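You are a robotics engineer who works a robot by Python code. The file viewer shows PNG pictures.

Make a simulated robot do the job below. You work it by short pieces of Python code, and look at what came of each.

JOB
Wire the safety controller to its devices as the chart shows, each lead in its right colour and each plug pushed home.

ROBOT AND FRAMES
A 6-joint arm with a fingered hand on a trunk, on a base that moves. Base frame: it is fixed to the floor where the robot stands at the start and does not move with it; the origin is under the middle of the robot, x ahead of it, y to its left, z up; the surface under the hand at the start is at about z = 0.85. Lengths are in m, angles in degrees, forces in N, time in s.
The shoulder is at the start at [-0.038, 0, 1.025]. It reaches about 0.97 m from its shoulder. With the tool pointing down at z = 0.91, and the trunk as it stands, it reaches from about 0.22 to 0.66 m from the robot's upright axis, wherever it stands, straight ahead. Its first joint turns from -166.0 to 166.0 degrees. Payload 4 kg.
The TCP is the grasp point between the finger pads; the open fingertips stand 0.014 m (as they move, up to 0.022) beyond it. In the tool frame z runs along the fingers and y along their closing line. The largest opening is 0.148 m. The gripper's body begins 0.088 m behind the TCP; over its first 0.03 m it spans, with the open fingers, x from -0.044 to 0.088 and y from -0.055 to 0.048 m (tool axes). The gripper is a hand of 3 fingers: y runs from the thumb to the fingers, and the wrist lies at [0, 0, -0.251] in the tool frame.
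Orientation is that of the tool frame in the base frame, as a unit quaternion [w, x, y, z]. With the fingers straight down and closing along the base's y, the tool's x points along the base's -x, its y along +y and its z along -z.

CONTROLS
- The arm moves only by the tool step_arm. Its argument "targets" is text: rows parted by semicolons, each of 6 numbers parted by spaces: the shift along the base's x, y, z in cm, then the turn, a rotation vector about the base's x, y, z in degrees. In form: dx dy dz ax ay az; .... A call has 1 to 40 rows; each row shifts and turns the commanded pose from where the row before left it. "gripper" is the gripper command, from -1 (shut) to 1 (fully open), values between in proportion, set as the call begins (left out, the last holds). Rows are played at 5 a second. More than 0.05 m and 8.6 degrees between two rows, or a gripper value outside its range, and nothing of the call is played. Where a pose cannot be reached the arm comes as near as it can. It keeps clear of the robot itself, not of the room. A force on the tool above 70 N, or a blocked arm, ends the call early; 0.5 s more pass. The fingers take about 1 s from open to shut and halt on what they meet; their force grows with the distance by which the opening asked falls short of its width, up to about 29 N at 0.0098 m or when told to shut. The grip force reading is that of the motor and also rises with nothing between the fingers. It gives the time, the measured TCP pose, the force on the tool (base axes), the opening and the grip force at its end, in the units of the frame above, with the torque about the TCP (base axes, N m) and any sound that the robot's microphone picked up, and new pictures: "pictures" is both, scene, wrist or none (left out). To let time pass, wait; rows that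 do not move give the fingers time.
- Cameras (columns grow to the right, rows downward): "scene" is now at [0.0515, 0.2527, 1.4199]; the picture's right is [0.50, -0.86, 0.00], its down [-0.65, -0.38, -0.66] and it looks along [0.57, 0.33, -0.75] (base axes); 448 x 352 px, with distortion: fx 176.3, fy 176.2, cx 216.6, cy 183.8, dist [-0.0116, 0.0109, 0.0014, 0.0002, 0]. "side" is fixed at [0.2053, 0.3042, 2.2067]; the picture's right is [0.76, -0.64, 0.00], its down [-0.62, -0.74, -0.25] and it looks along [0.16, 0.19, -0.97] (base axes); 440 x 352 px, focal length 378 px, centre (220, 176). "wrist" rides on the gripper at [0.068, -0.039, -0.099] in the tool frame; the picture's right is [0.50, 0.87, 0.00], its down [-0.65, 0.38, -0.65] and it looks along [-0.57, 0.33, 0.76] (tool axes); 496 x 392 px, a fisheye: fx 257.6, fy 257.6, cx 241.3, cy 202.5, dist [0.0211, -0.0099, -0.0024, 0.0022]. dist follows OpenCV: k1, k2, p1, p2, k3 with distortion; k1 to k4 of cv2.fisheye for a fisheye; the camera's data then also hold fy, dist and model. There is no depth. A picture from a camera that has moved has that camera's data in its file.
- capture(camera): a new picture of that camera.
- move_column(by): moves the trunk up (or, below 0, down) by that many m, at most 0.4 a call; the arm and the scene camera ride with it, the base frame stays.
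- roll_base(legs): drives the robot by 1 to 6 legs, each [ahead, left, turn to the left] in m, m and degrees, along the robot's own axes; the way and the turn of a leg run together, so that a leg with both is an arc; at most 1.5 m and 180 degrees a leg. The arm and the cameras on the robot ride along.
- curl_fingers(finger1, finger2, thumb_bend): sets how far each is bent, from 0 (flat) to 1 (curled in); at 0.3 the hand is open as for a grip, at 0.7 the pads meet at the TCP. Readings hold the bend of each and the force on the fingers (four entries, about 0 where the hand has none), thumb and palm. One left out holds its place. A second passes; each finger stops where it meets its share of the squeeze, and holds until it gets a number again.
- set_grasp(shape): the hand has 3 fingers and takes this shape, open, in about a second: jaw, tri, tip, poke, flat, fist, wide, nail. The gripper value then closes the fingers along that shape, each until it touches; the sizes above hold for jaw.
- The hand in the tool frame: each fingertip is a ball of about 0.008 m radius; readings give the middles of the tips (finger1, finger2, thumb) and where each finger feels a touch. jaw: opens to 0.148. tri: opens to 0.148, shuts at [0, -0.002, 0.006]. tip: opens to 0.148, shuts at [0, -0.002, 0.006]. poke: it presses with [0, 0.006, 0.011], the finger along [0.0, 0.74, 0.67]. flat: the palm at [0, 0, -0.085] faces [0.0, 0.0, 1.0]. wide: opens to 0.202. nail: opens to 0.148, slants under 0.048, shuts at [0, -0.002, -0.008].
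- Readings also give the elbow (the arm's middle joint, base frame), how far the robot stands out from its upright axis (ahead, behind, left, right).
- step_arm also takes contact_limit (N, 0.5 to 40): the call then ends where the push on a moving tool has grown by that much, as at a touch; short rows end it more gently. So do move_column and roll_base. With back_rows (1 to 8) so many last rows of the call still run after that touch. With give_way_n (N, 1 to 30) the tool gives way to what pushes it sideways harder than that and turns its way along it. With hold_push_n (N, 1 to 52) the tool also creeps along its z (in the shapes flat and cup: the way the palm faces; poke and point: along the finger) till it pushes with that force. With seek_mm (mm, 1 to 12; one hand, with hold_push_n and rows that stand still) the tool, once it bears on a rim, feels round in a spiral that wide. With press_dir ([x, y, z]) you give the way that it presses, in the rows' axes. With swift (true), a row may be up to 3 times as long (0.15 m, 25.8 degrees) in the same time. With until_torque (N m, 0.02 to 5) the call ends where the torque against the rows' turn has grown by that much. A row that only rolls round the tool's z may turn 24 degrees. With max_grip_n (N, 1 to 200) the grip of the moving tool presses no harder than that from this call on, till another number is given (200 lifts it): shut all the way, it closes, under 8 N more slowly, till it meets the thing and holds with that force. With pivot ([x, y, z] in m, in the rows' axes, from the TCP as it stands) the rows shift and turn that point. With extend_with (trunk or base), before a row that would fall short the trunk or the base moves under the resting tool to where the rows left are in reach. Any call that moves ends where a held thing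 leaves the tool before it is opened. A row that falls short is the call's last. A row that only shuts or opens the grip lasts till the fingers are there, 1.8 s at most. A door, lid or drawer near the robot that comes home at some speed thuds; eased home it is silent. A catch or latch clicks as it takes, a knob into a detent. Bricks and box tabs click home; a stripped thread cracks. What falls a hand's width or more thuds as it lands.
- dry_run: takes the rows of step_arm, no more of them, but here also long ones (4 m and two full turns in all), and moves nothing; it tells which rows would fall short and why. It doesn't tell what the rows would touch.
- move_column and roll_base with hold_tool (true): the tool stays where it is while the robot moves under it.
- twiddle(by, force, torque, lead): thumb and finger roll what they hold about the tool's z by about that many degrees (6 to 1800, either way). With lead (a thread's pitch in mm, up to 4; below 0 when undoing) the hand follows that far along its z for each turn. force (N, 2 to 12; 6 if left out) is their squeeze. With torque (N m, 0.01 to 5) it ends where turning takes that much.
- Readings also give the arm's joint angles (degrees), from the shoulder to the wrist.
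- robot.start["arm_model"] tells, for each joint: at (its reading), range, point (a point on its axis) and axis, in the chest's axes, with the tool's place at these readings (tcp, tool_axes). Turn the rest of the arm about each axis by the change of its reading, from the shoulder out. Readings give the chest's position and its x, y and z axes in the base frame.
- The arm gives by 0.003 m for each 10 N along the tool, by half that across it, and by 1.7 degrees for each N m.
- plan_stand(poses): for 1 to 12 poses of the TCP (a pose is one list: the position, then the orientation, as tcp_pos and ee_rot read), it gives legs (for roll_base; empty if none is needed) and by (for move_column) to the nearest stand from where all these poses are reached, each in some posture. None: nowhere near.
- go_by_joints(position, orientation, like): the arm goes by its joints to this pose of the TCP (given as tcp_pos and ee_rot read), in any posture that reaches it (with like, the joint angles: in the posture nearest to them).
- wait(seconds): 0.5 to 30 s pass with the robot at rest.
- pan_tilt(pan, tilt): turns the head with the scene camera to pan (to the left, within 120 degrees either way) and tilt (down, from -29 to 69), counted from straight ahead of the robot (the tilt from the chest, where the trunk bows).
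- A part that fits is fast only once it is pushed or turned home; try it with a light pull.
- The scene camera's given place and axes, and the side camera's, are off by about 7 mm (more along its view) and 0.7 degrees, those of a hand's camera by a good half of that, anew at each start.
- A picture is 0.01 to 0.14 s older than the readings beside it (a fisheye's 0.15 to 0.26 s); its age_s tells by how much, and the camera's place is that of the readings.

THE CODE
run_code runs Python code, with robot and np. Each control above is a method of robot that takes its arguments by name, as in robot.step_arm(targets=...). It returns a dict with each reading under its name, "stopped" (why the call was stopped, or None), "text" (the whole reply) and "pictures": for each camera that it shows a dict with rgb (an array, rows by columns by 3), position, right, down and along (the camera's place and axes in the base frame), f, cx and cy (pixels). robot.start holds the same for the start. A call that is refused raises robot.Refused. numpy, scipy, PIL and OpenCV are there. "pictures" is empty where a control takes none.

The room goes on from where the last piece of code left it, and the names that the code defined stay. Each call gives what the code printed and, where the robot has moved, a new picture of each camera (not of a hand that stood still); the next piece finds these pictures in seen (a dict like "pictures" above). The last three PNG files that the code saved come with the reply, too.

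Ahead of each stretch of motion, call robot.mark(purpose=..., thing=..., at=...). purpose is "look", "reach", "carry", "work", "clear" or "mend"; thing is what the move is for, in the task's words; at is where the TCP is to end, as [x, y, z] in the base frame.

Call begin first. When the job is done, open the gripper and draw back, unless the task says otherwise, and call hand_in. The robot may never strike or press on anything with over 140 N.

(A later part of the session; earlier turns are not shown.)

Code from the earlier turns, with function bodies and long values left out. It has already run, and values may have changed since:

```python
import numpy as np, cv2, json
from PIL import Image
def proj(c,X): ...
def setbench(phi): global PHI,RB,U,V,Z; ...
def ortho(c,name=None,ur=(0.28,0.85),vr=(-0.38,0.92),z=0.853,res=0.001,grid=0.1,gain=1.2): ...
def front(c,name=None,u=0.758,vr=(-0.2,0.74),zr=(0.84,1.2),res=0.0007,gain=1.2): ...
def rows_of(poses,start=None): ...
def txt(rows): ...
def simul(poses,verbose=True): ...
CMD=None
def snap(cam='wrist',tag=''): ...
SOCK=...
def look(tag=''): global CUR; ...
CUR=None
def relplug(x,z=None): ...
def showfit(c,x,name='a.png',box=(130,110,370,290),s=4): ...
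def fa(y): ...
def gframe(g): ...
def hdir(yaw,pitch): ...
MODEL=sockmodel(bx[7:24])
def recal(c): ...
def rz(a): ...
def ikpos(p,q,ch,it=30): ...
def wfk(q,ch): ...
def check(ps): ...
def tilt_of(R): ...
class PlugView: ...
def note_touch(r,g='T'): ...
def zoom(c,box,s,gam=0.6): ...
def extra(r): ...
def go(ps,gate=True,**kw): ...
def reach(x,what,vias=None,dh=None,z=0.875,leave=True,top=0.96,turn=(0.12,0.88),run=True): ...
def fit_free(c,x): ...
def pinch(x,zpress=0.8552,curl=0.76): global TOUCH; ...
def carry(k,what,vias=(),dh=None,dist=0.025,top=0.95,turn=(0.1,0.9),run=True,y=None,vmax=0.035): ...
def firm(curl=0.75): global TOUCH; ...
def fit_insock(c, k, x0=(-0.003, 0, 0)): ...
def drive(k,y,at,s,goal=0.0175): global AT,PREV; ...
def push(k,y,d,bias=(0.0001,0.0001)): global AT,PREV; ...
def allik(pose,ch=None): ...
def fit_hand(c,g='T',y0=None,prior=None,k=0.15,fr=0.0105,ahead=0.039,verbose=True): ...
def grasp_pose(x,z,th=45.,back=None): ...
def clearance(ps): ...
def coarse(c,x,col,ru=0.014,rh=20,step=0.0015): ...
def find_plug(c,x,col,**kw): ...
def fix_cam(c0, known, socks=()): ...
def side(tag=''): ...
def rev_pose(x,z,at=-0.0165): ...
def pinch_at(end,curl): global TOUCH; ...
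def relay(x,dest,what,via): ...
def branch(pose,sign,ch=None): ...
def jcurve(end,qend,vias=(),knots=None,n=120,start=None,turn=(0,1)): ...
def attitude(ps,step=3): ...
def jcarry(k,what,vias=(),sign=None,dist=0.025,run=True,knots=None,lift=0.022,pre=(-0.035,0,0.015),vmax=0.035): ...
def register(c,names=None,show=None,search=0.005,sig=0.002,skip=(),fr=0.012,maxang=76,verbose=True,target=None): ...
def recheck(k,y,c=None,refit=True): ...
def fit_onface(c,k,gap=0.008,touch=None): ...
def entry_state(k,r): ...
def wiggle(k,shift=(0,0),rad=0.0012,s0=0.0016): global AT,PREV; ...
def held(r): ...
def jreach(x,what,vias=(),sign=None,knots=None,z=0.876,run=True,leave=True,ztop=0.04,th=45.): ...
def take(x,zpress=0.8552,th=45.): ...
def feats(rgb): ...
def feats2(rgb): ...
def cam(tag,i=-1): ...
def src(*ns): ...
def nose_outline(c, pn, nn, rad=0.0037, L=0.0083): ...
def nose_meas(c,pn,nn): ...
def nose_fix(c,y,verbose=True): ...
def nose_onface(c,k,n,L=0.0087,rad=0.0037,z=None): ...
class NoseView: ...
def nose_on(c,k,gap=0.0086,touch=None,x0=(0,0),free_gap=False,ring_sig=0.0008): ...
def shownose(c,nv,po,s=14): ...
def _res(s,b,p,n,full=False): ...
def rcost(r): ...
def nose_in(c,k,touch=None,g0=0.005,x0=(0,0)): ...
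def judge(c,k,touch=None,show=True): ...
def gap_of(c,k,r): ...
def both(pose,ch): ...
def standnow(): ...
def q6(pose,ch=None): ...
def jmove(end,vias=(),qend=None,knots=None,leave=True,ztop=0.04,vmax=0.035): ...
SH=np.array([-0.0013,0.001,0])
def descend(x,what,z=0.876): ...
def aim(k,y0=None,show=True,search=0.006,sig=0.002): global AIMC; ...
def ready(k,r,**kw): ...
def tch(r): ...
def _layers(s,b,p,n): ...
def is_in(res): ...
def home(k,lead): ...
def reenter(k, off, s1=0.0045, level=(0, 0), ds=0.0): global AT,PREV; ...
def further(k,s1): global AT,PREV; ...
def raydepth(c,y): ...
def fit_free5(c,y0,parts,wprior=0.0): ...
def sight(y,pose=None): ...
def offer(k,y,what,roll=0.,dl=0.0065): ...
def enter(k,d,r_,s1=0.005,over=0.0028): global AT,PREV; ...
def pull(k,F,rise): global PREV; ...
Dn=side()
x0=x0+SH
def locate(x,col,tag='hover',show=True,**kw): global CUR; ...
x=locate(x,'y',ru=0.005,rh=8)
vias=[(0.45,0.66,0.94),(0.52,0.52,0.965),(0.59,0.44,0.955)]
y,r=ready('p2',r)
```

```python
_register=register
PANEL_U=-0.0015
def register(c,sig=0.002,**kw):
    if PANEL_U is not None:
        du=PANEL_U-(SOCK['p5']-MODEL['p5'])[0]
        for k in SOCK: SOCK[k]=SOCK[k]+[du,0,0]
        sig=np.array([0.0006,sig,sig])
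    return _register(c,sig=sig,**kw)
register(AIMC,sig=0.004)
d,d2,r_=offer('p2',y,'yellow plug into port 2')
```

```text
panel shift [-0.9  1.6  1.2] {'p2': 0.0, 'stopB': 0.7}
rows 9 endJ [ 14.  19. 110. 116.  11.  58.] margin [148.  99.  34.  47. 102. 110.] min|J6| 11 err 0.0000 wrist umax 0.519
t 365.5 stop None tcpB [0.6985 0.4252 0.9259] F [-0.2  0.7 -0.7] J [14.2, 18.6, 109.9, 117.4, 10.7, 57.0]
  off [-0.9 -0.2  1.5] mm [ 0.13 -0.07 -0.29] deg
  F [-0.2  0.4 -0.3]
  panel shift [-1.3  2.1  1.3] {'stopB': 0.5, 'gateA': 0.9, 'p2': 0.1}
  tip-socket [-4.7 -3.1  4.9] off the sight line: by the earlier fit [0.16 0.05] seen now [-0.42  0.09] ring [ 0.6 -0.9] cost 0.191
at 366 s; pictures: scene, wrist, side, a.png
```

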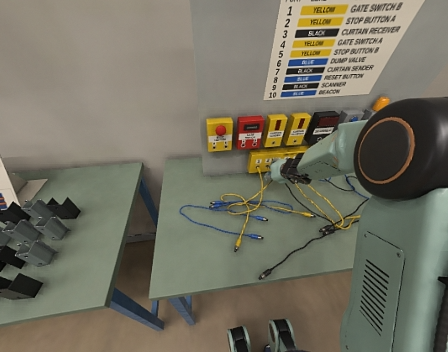

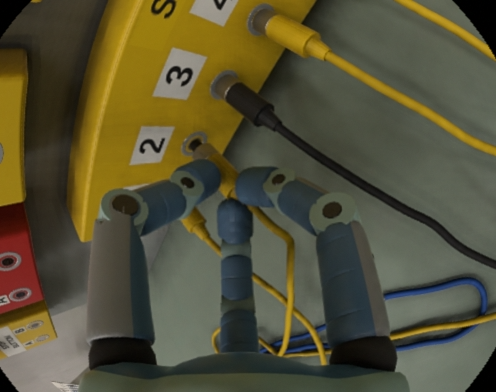

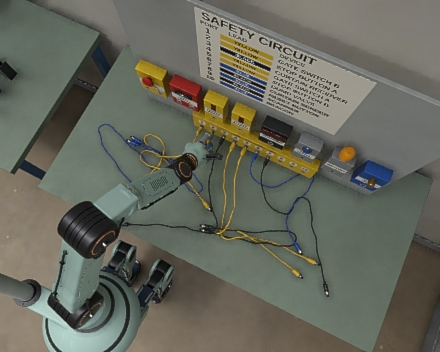

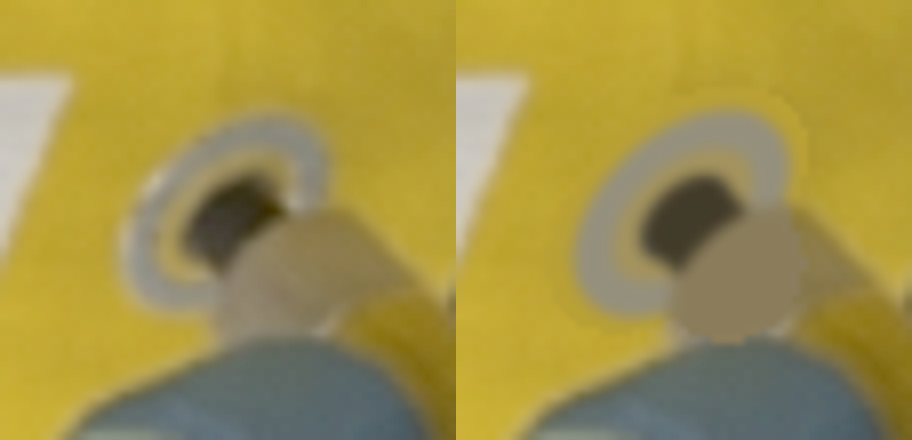

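```python
def is_in(res): return (res[1]<0.0073 and res[3]<res[2]) 
res=enter('p2',0.4*d+0.6*d2,r_)
if is_in(res): home('p2','yA')
```

```text
t 371.6 stop None tcpB [0.7078 0.4279 0.9203] F [-7.2  0.6 -0.2] J [13.5, 20.0, 108.3, 117.6, 10.0, 57.2]
  off [-0.2 -1.4 -0.7] mm [0.04 0.22 0.01] deg
  force [-6.9  0.  -0.8] [10.8, 11.1]
  on rim: ring [1.1 0.7] nose off [-2.9  -0.41] cost 0.370 | in hole: gap 5.4 cost 0.266
t 375.5 stop None tcpB [0.7167 0.4275 0.923 ] F [-14.5   0.1   0.1] J [13.3, 20.7, 106.0, 108.9, 9.1, 66.1]
  off [-3.8 -1.7 -1.1] mm [-0.07  0.4  -0.04] deg
  push 14.5 N snap [12.6, 14.0]
t 376.8 stop None tcpB [0.7101 0.4265 0.9207] F [2.7 1.2 0.2] J [13.5, 20.2, 107.8, 117.5, 10.1, 57.3]
  off [ 2.2 -2.8  0.7] mm [-0.04  0.05  0.09] deg
  pull 2.4 N None gap -1.8 mm yaw,pitch [-7.  9.] e 0.034
  HOME
at 377 s; pictures: scene, wrist, side, a.png
```

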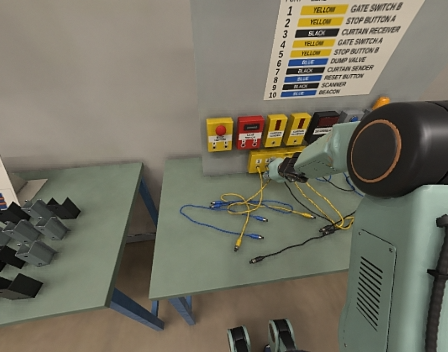

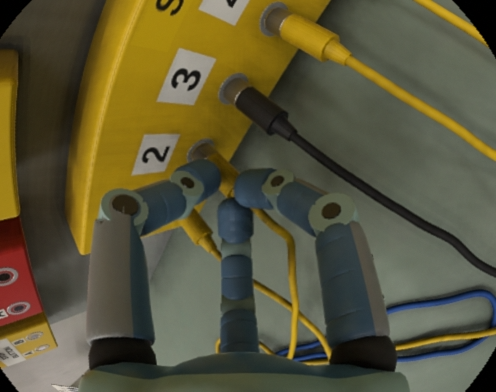

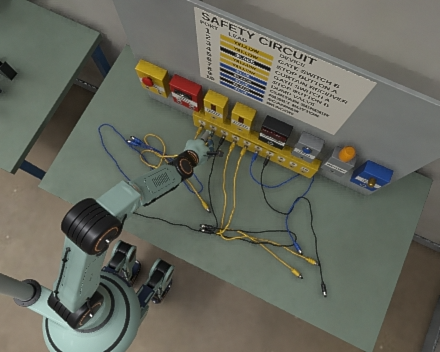

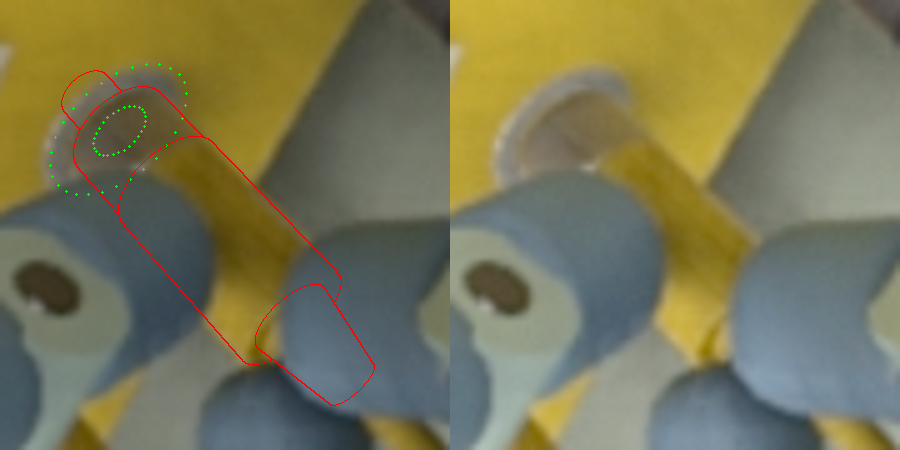

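```python
def remap(ur=(0.28,0.80),vr=(-0.3,0.9),res=0.0007,n=3):
    global Dn
    ss=[side() for i in range(n)]; Dn=ss[-1]; Dn=dict(Dn); Dn['rgb']=np.mean([s_['rgb'] for s_ in ss],0).round().astype(np.uint8)
    ortho(Dn,'a.png',ur=ur,vr=vr,z=0.855,res=res,gain=1.35)
remap()
c=look('x'); Image.fromarray(ortho(c,None,ur=(0.45,0.78),vr=(0.35,0.9),z=0.855,res=0.0005,gain=1.6)).save('b.png')
```

```text
at 377 s; pictures: a.png, b.png
```

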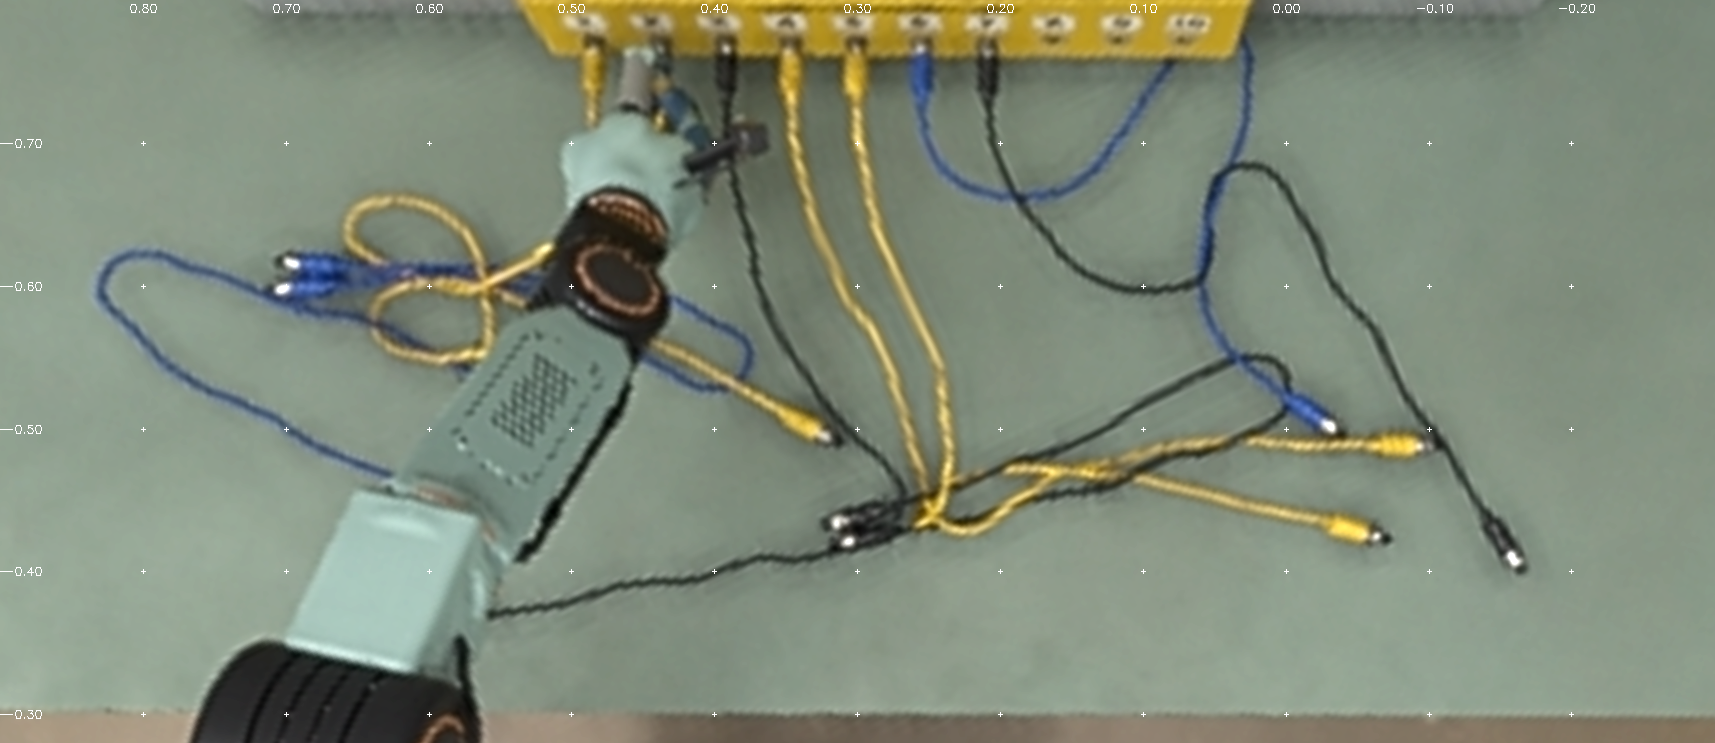

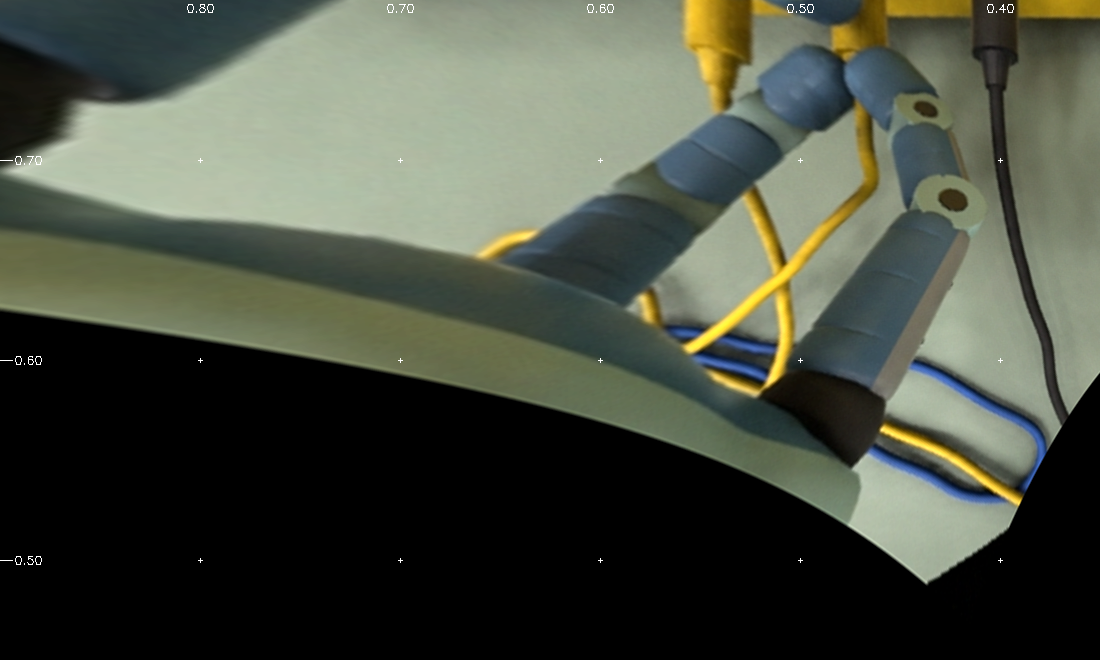

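```python
def scene(n=3):
    ss=[snap('scene','') for i in range(n)]; c=dict(ss[-1]); c['rgb']=np.mean([s_['rgb'] for s_ in ss],0).round().astype(np.uint8); return c
S=scene(); ortho(S,'a.png',ur=(0.28,0.80),vr=(0.1,0.9),z=0.855,res=0.0007,gain=1.35)
front(S,'b.png',vr=(-0.2,0.76),zr=(0.85,1.2),res=0.0007)
```

```text
at 377 s; pictures: a.png, b.png
```

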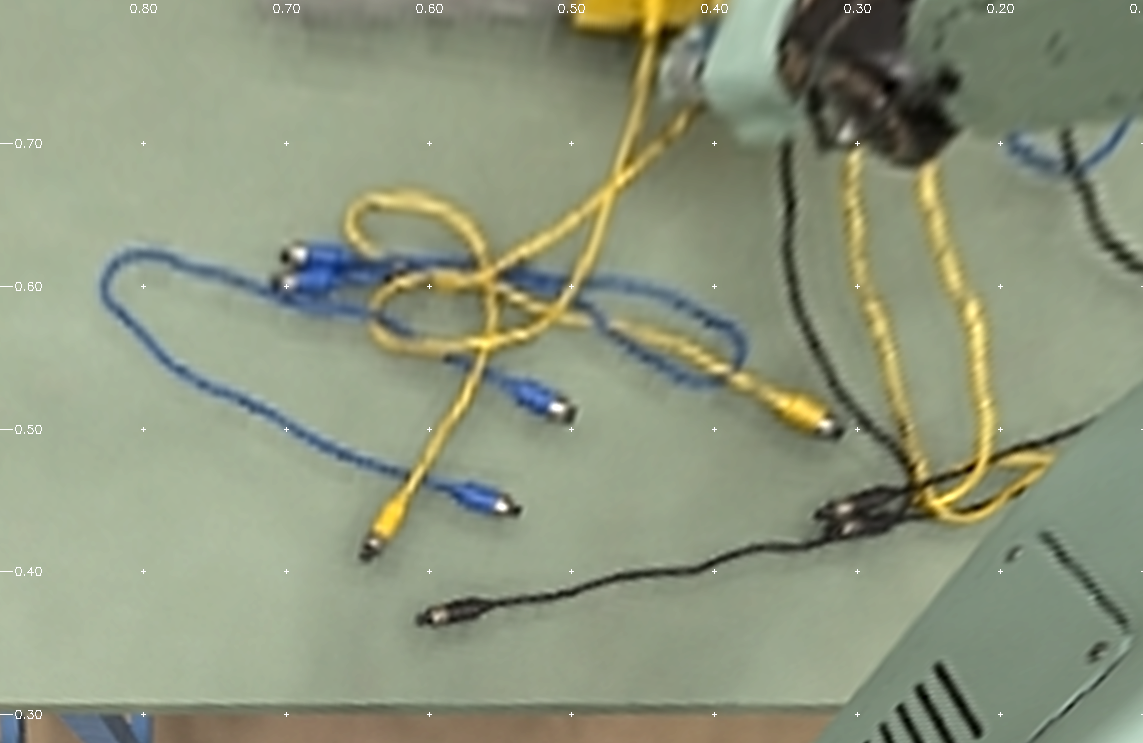

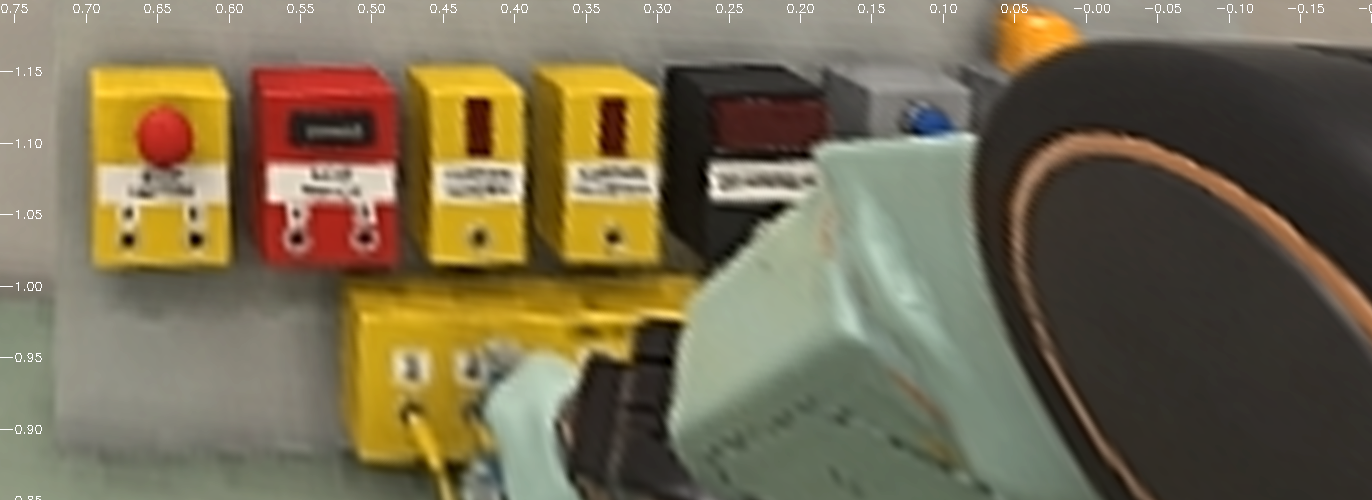

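```python
x0=np.array([0.438,0.297,101.])
r=jreach(x0,'black lead for port 9',vias=[(0.55,0.37,0.985)],sign=1,z=0.895)
c=look('hover kB'); Image.fromarray(zoom(c,(120,40,420,280),4,0.7)).save('a.png')
ortho(c,'b.png',ur=(0.36,0.52),vr=(0.12,0.38),z=0.856,res=0.0002,gain=1.5,grid=0.02)
```

```text
clearance palm, wrist, camera, thumb [0.064 0.167 0.062 0.015] lowest tcp 0.906
  head/pitch/roll [(-3, 1, 0), (14, 2, -5), (41, -1, -12), (68, -5, -8), (96, -1, -1), (101, 0, 0)]
rows 23 endJ [48. 39. 79. 28. 96. 21.] margin [110.  79.  29.  47.  17. 105.] min|J6| 10 err 0.0000 wrist umax 0.529
t 382.1 stop None tcpB [0.4405 0.2785 0.903 ] F [ 1.  -0.   0.7] J [48.2, 39.8, 78.7, 28.2, 96.4, 21.0]
  off [-0.8 -1.3 -3. ] mm [ 0.31 -0.02 -0.06] deg
at 382 s; pictures: scene, wrist, side, a.png, b.png
```

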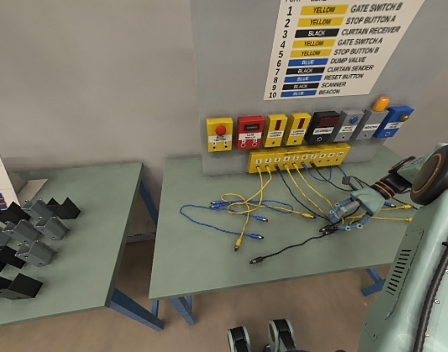

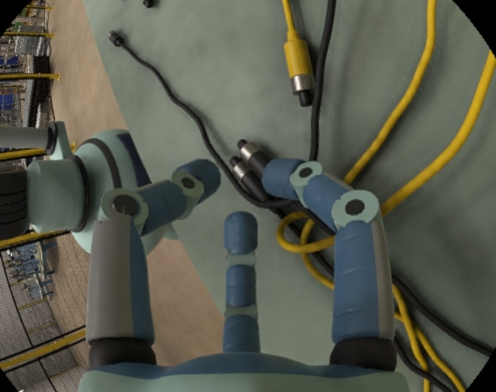

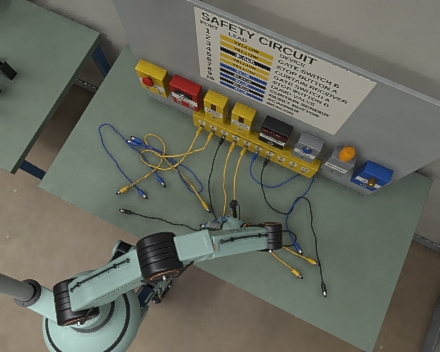

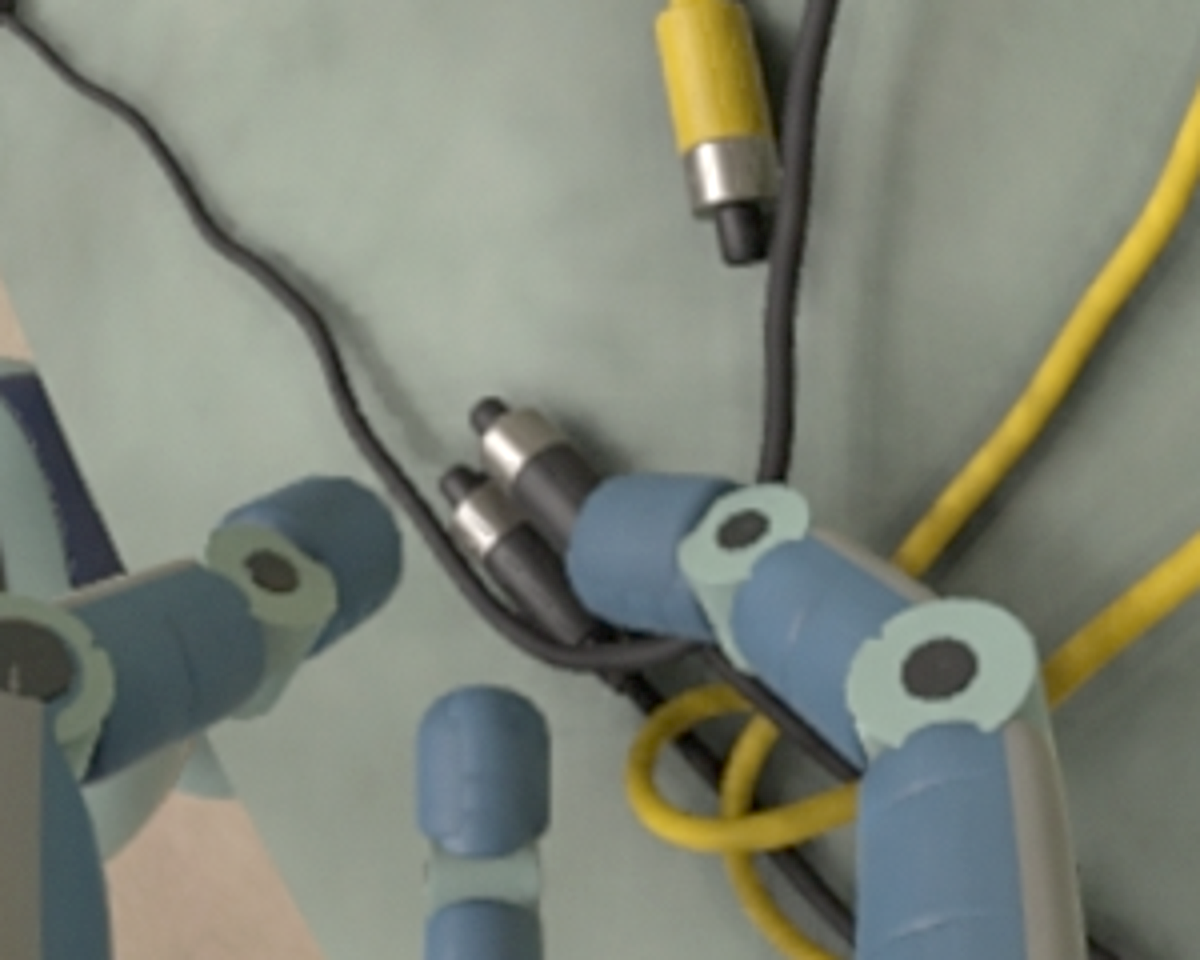

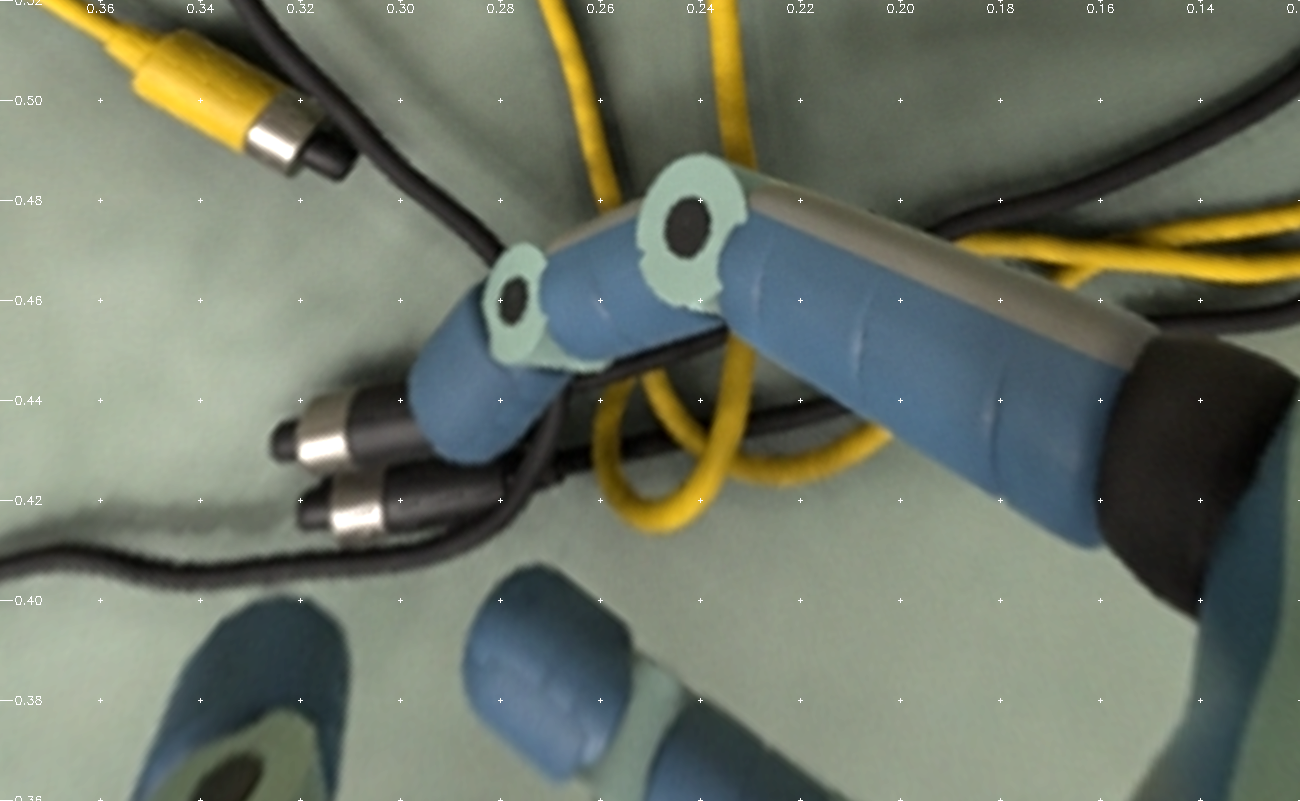

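```python
S=scene(); x0,e=find_plug(S,(0.372,0.58,102),'k'); Dn=side(); x1,e1=find_plug(Dn,(0.372,0.58,102),'k'); print(x0,e,x1,e1)
x0=x1+SH
ps=reach(x0,'black lead from port 3',vias=[(0.41,0.40,0.925)],leave=False,top=0.915,z=0.876,run=False); simul(ps)
r=reach(x0,'black lead from port 3',vias=[(0.41,0.40,0.925)],leave=False,top=0.915,z=0.876); x=locate(x0,'k',ru=0.009,rh=12)
```

```text
[  0.3695   0.5791 101.9747] 0.020232791347029856 [  0.3627   0.5794 102.5677] 0.01903170267682026
rows 15 endJ [ 25.  14. 129.  42.  67.  21.] margin [116.  80.  18. 122.  20. 148.] min|J6| 67 err 0.0000 wrist umax 0.470
rows 15 endJ [ 25.  14. 129.  42.  67.  21.] margin [116.  80.  18. 122.  20. 148.] min|J6| 67 err 0.0000 wrist umax 0.470
t 385.2 stop None tcpB [0.3677 0.5644 0.8867] F [ 0.5  0.6 -0.6] J [24.6, 13.3, 129.2, 42.4, 66.9, 21.5]
  off [ 2.5  1.  -0.3] mm [-0.32  0.25 -0.21] deg
  plug [  0.3626   0.5818 101.9122] e 0.018 dz -0.7 tips rel [[-41.0, -19.1, 18.0], [-41.6, 19.2, 19.5]]
at 385 s; pictures: scene, wrist, side, a.png
```

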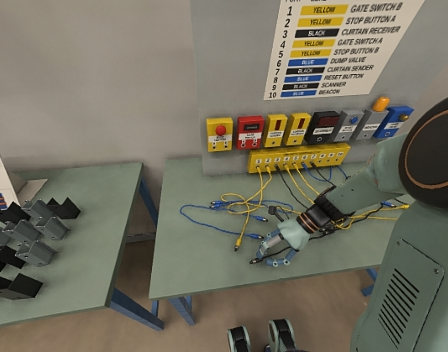

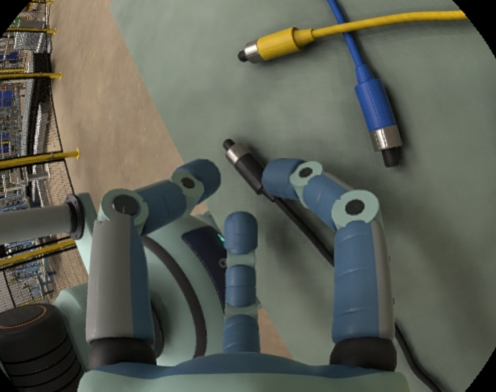

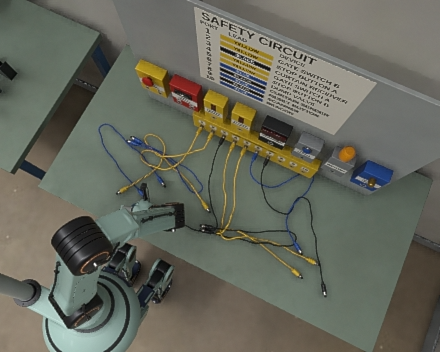

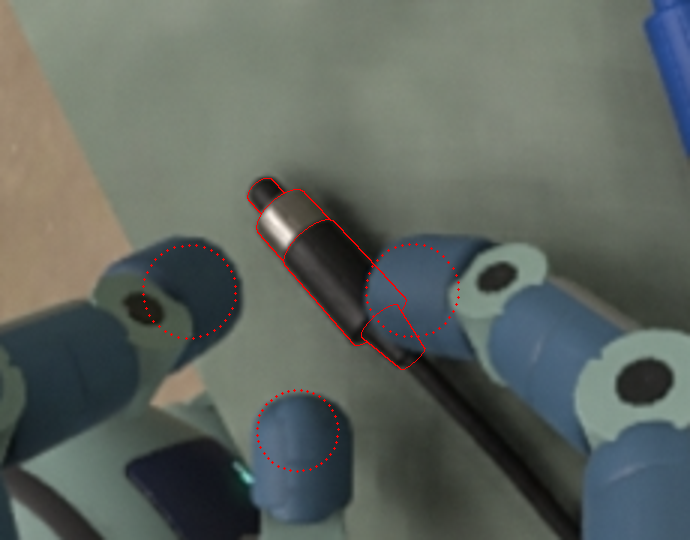

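```python
r=take(x)
vias=[(0.378,0.525,0.96),(0.41,0.44,1.08),(0.48,0.37,1.14),(0.57,0.335,1.11)]
ps=jcarry('recv','black lead to the curtain receiver',vias=vias,sign=1,run=False)
```

```text
t 386.9 stop None tcpB [0.3658 0.5634 0.8692] F [-0.5 -1.2  5.3] J [24.9, 16.1, 129.7, 44.1, 64.5, 18.7]
  off [-0.4 -1.3  3. ] mm [ 0.06 -0.19 -0.12] deg
  pressed [2.9, 2.8] stop None
open 0.0123 grip 3.0 bend [0.69, 0.7, 0.63] ff [3.0, 3.1, 0.0, 0.1, 0.0, 0.0] tips [[0.0101, 0.004, 0.0042], [-0.0098, 0.0038, 0.0049], [0.0, -0.0213, 0.0057]] touch [[0.0046, 0.0038, 0.0055], [-0.0035, 0.0035, 0.0064], None] tq [0.02, -0.02, 0.01]
open 0.0081 grip 8.5 bend [0.71, 0.71, 0.63] ff [8.5, 8.5, 0.0, 0.1, 0.0, 0.1] tips [[0.01, 0.0002, 0.0028], [-0.0088, 0.0004, 0.0028], [0.0, -0.0213, 0.0057]] touch [[0.0037, -0.0004, 0.0046], [-0.0038, -0.0004, 0.0053], None] tq [0.02, 0.02, -0.02]
  clearance palm, wrist, camera, thumb [0.095 0.195 0.089 0.048] lowest tcp 0.882
  head/pitch/roll [(101, 0, 0), (87, -9, -4), (69, -15, -13), (50, -16, -21), (32, -11, -26), (19, -4, -20), (8, -1, -8), (0, 0, 0), (0, 0, 0)]
rows 26 endJ [ 29.  11.  98.  54.  29. 113.] margin [121.  57.  11. 110.  49.  59.] min|J6| 29 err 0.0000 wrist umax 0.501
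at 389 s; pictures: scene, wrist, side
```

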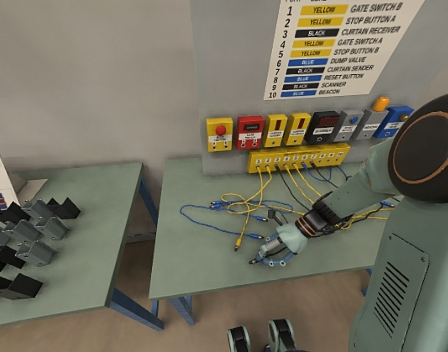

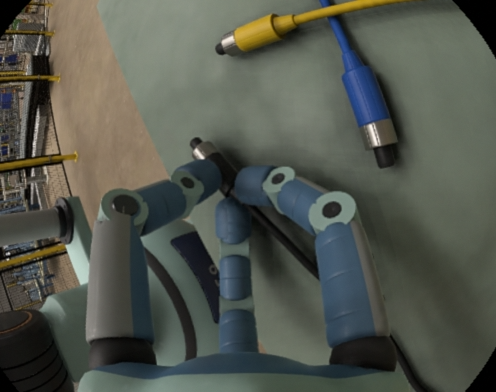

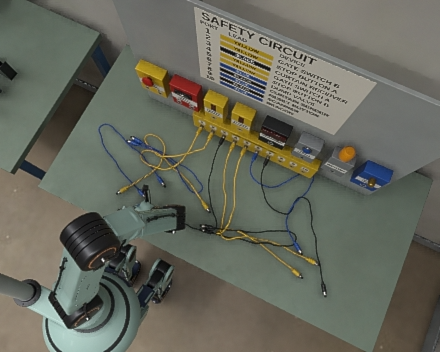

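```python
r=jcarry('recv','black lead to the curtain receiver',vias=vias,sign=1)
y,r=ready('recv',r)
Image.fromarray(zoom(AIMC,(0,0,496,392),2,0.8)).save('b.png')
```

```text
clearance palm, wrist, camera, thumb [0.095 0.195 0.089 0.048] lowest tcp 0.882
  head/pitch/roll [(101, 0, 0), (87, -9, -4), (69, -15, -13), (50, -16, -21), (32, -11, -26), (19, -4, -20), (8, -1, -8), (0, 0, 0), (0, 0, 0)]
rows 26 endJ [ 29.  11.  98.  54.  29. 113.] margin [121.  57.  11. 110.  49.  59.] min|J6| 29 err 0.0000 wrist umax 0.501
Traceback (most recent call last):
  File "code132", line 1, in <module>
    r=jcarry('recv','black lead to the curtain receiver',vias=vias,sign=1)
  File "code75", line 24, in jcarry
    r=go(ps); hand(r); note_touch(r); return r
  File "code47", line 10, in go
    assert t.startswith('every row is in reach'),t[:500]
           ~~~~~~~~~~~~^^^^^^^^^^^^^^^^^^^^^^^^^
AssertionError: would fall short: row 8, 9, 10, 11, 12, 13, 14 (row 8: the arm would meet the robot's body; short by 0.006 m and 2.0 degrees; another posture of the arm reaches the last pose; with extend_with the robot looks for a place from which the rows are in reach)
fingertips at the last pose, as now bent (base frame): [[0.483, 0.574, 1.045], [0.475, 0.59, 1.045], [0.494, 0.589, 1.058]]
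at 389 s; pictures: scene, wrist, side
```

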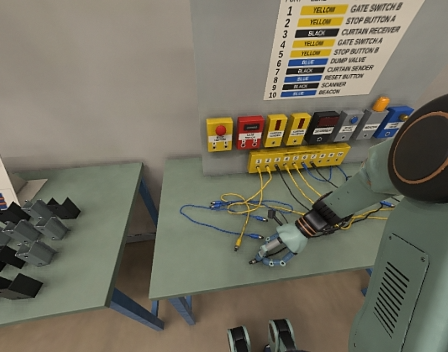

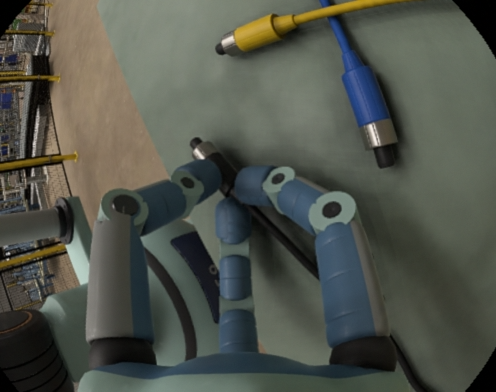

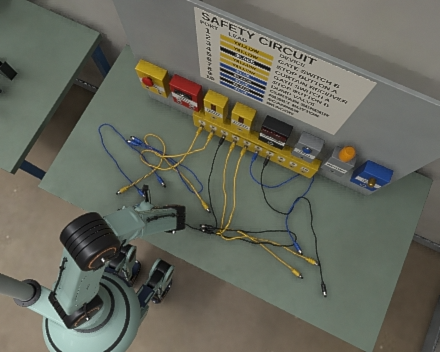

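```python
def dry(ps):
    t=robot.dry_run(targets=txt(rows_of(ps)[:40]))['text']; print('  DRY:',t[:160].split('\n')[0]); return t.startswith('every row is in reach')
for vias,kn in(([(0.39,0.525,0.95),(0.44,0.43,1.05),(0.51,0.35,1.11),(0.58,0.33,1.095)],[(0.45,40,72,50)]),([(0.39,0.525,0.95),(0.45,0.43,1.05),(0.52,0.35,1.10),(0.59,0.33,1.09)],None)):
    ps=jcarry('recv','',vias=vias,sign=1,knots=kn,run=False); Q,_,_=simul(ps,False); print(Q[::3,:3].round().tolist())
    if dry(ps): break
```

```text
clearance palm, wrist, camera, thumb [0.095 0.195 0.089 0.048] lowest tcp 0.881
  head/pitch/roll [(101, 0, 0), (92, -7, -4), (76, -13, -8), (58, -16, -11), (40, -13, -13), (23, -7, -10), (7, -2, -3), (0, 0, 0), (0, 0, 0)]
rows 25 endJ [ 29.  11.  98.  54.  29. 113.] margin [120.  79.  18. 110.  43.  59.] min|J6| 29 err 0.0000 wrist umax 0.501
[[25.0, 14.0, 129.0], [32.0, 2.0, 125.0], [39.0, -5.0, 118.0], [43.0, -5.0, 108.0], [43.0, -1.0, 102.0], [37.0, 5.0, 99.0], [31.0, 9.0, 99.0], [29.0, 11.0, 98.0], [29.0, 11.0, 98.0]]
  DRY: every row is in reach
at 389 s; pictures: scene, wrist, side
```

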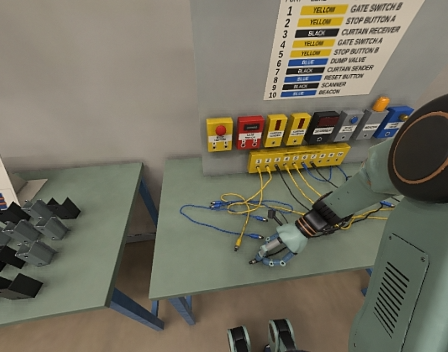

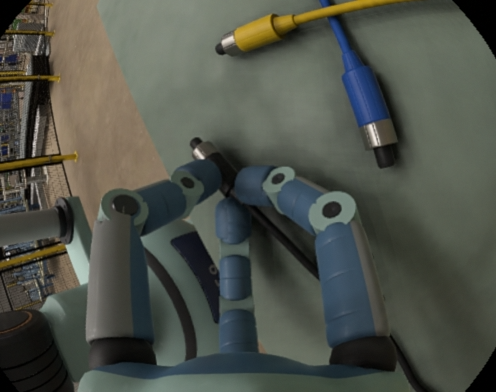

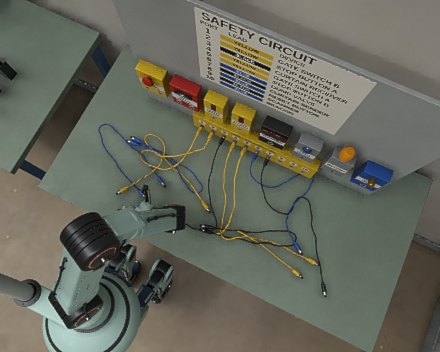

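```python
r=jcarry('recv','black lead to the curtain receiver',vias=vias,sign=1,knots=kn)
y,r=ready('recv',r)
Image.fromarray(zoom(AIMC,(0,0,496,392),2,0.8)).save('b.png')
```

```text
clearance palm, wrist, camera, thumb [0.095 0.195 0.089 0.048] lowest tcp 0.881
  head/pitch/roll [(101, 0, 0), (92, -7, -4), (76, -13, -8), (58, -16, -11), (40, -13, -13), (23, -7, -10), (7, -2, -3), (0, 0, 0), (0, 0, 0)]
rows 25 endJ [ 29.  11.  98.  54.  29. 113.] margin [120.  79.  18. 110.  43.  59.] min|J6| 29 err 0.0000 wrist umax 0.501
t 393.8 stop None tcpB [0.6754 0.3296 1.0489] F [0.2 0.6 0.2] J [28.9, 11.0, 98.8, 54.9, 29.3, 111.7]
  off [-2.6  0.7  1.9] mm [-0.06 -0.13  0.23] deg
open 0.0081 grip 7.5 bend [0.71, 0.71, 0.63] ff [7.8, 7.9, 0.1, 0.0, 0.1, 0.1] tips [[0.0072, 0.0, 0.0025], [-0.0088, 0.0004, 0.0028], [0.0, -0.0213, 0.0057]] touch [[0.0032, -0.0003, 0.0048], [-0.0041, 0.0002, 0.0052], None] tq [0.01, -0.04, -0.01]
  panel shift [-1.6  1.9  0.5] {'recv': 0.0}
  in hand: nut [42.5  2.3 -4.2] yaw,pitch [2.7 0.6] ahead of touch 38.9 axis off touch [-0.  -1.2] tip [51.   2.7 -4.2] e 0.029
  nose not measured (array([ 0.7546, -1.2073, -0.1729]), np.int64(21), 21, np.float64(0.921822461649329))
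  y [42.5  2.3 -4.2] [2.7 0.6] tip-socket [-26.6   2.7   5.3] dir [0.998 0.054 0.013] nut-tips [40.7  1.5 -2.2]
at 394 s; pictures: scene, wrist, side, a.png, b.png
```

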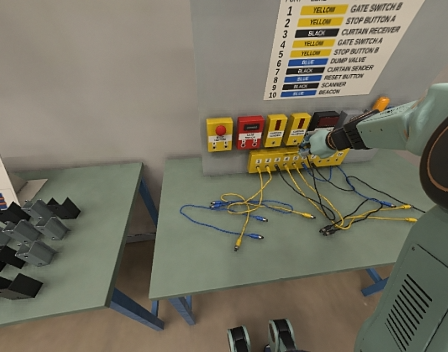

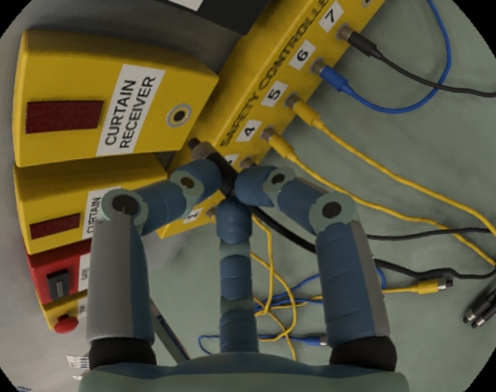

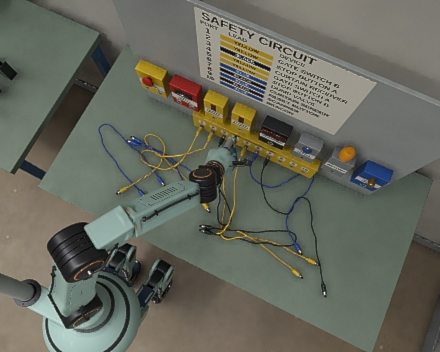

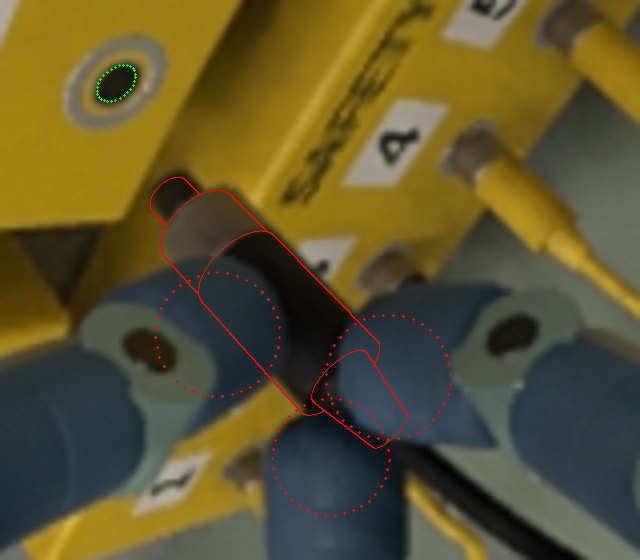

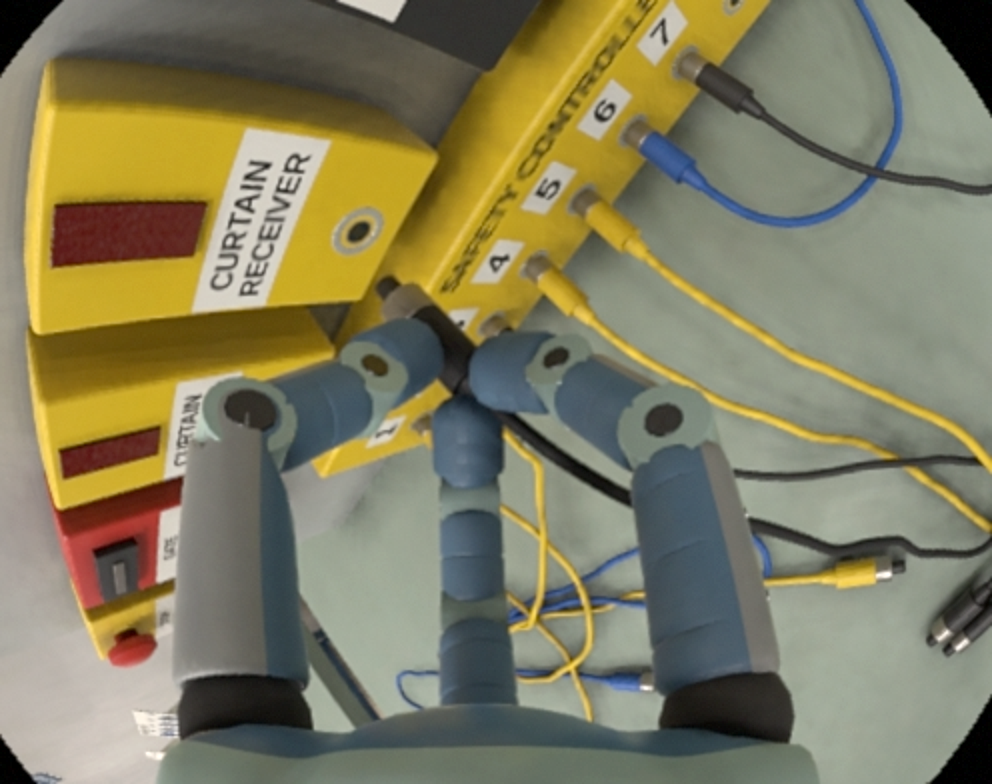

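```python
def nose_fix(c,y,verbose=True):
    G=gframe('T'); pose=lambda y:(c['tcp']+c['R']@G@y[:3],c['R']@G@hdir(y[3],y[4])); y=np.array(y,float)
    for it in range(2):
        p,n=pose(y); m=nose_meas(c,p,n); bad=m is None or m[3]>0.45
        if bad and it: return y
        if bad: print('  nose not measured; usual offset taken'); m=(np.array([0.3,-0.9,0]),0,0,0)
        X=p+n*0.006; v=X-c['position']; v/=np.linalg.norm(v); s=np.cross(n,v); s/=np.linalg.norm(s)
        J=np.c_[(proj(c,X+s*1e-3)-proj(c,X))[0],(proj(c,X+n*1e-3)-proj(c,X))[0]]/1e-3; a=np.linalg.solve(J,m[0][:2])
        tail=y[:3]-hdir(y[3],y[4])*.03; tip=y[:3]+hdir(y[3],y[4])*.006+G.T@c['R'].T@(s*a[0]+n*a[1]); d=tip-tail; d/=np.linalg.norm(d)
        y=np.r_[tip-d*.006,np.degrees(np.arctan2(d[1],d[0])),np.degrees(np.arcsin(d[2]))]
        if verbose and it==0: print('  nose off px',m[0].round(2),'-> mm side, along',(a*1e3).round(2),'n',m[1],'res %.2f'%m[3])
        if bad: break
    return y
y=nose_fix(AIMC,y)
d,d2,r_=offer('recv',y,'black plug into the curtain receiver')
```

```text
nose not measured; usual offset taken
  nose off px [ 0.3 -0.9  0. ] -> mm side, along [-0.51  0.34] n 0 res 0.00
rows 8 endJ [ 27.  14.  94.  49.  27. 121.] margin [136.  95.  49. 110.  86.  51.] min|J6| 27 err 0.0000 wrist umax 0.522
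t 395.6 stop None tcpB [0.6982 0.3253 1.0475] F [ 0.5 -0.2  0.1] J [26.9, 13.7, 94.6, 48.6, 27.3, 120.9]
  off [-0.4 -2.3  0.3] mm [ 0.04  0.11 -0.32] deg
  F [ 0.2 -0.2 -0.3]
  panel shift [-1.3  1.1  0.5] {'p8': 0.6, 'recv': 0.1}
  tip-socket [-4.5 -3.2  3.7] off the sight line: by the earlier fit [ 0.05 -1.12] seen now [-0.59 -1.4 ] ring [ 0.5 -0.8] cost 0.172
at 396 s; pictures: scene, wrist, side, a.png
```

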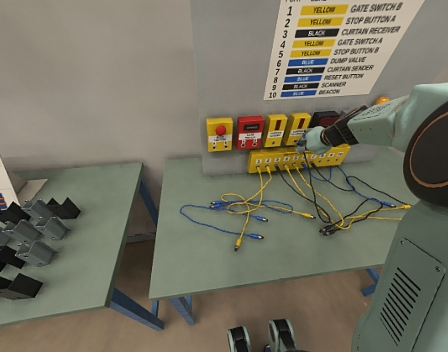

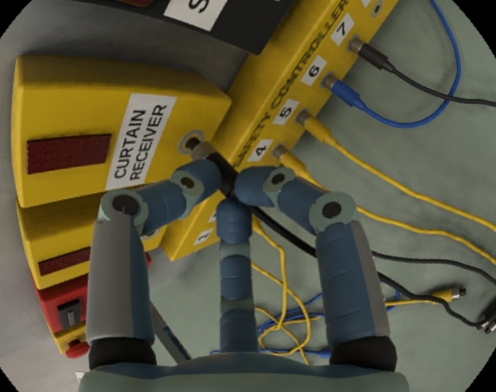

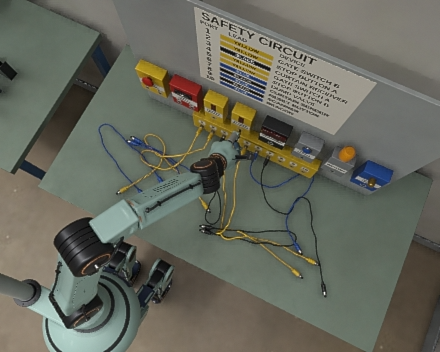

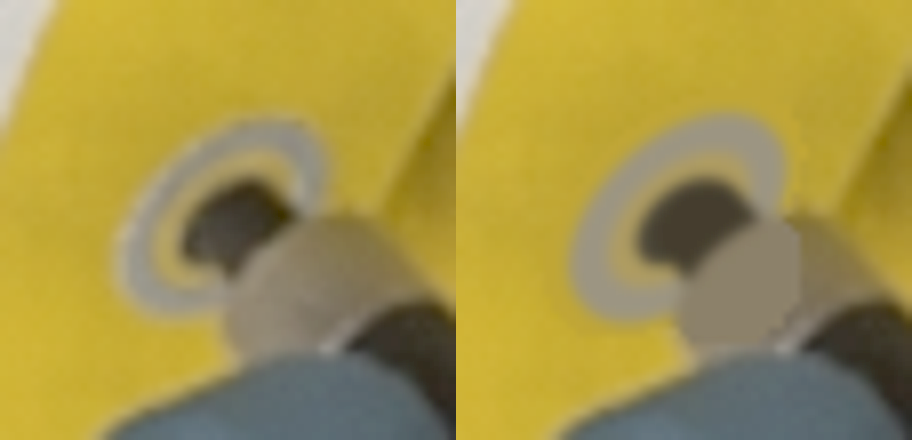

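```python
res=enter('recv',0.4*d+0.6*d2,r_)
if is_in(res): home('recv','kA')
```

```text
t 398.2 stop None tcpB [0.7059 0.3298 1.0441] F [-4.4  0.5 -0.6] J [26.0, 14.5, 93.5, 47.2, 26.8, 122.7]
  off [-1.8 -0.7  0. ] mm [0.14 0.1  0.04] deg
  force [-4.6  0.2 -1.1] [10.3, 10.3]
  on rim: ring [ 0.4 -0.4] nose off [-1.33  0.38] cost 0.278 | in hole: gap 6.8 cost 0.220
t 399.7 stop None tcpB [0.7161 0.3302 1.0478] F [-11.9  -0.4  -0.4] J [25.6, 15.7, 90.8, 44.4, 27.7, 126.1]
  off [-4.2 -0.3  0.6] mm [0.13 0.32 0.17] deg
  push 11.9 N snap [11.9, 11.4]
t 401.0 stop None tcpB [0.7095 0.3306 1.0437] F [4.6 0.6 0.7] J [25.9, 15.0, 93.0, 47.3, 26.6, 122.8]
  off [0.2 0.1 0.6] mm [ 0.07 -0.07  0.12] deg
  pull 4.4 N None gap -3.1 mm yaw,pitch [-21.8  28.8] e 0.039
  HOME
at 401 s; pictures: scene, wrist, side, a.png
```

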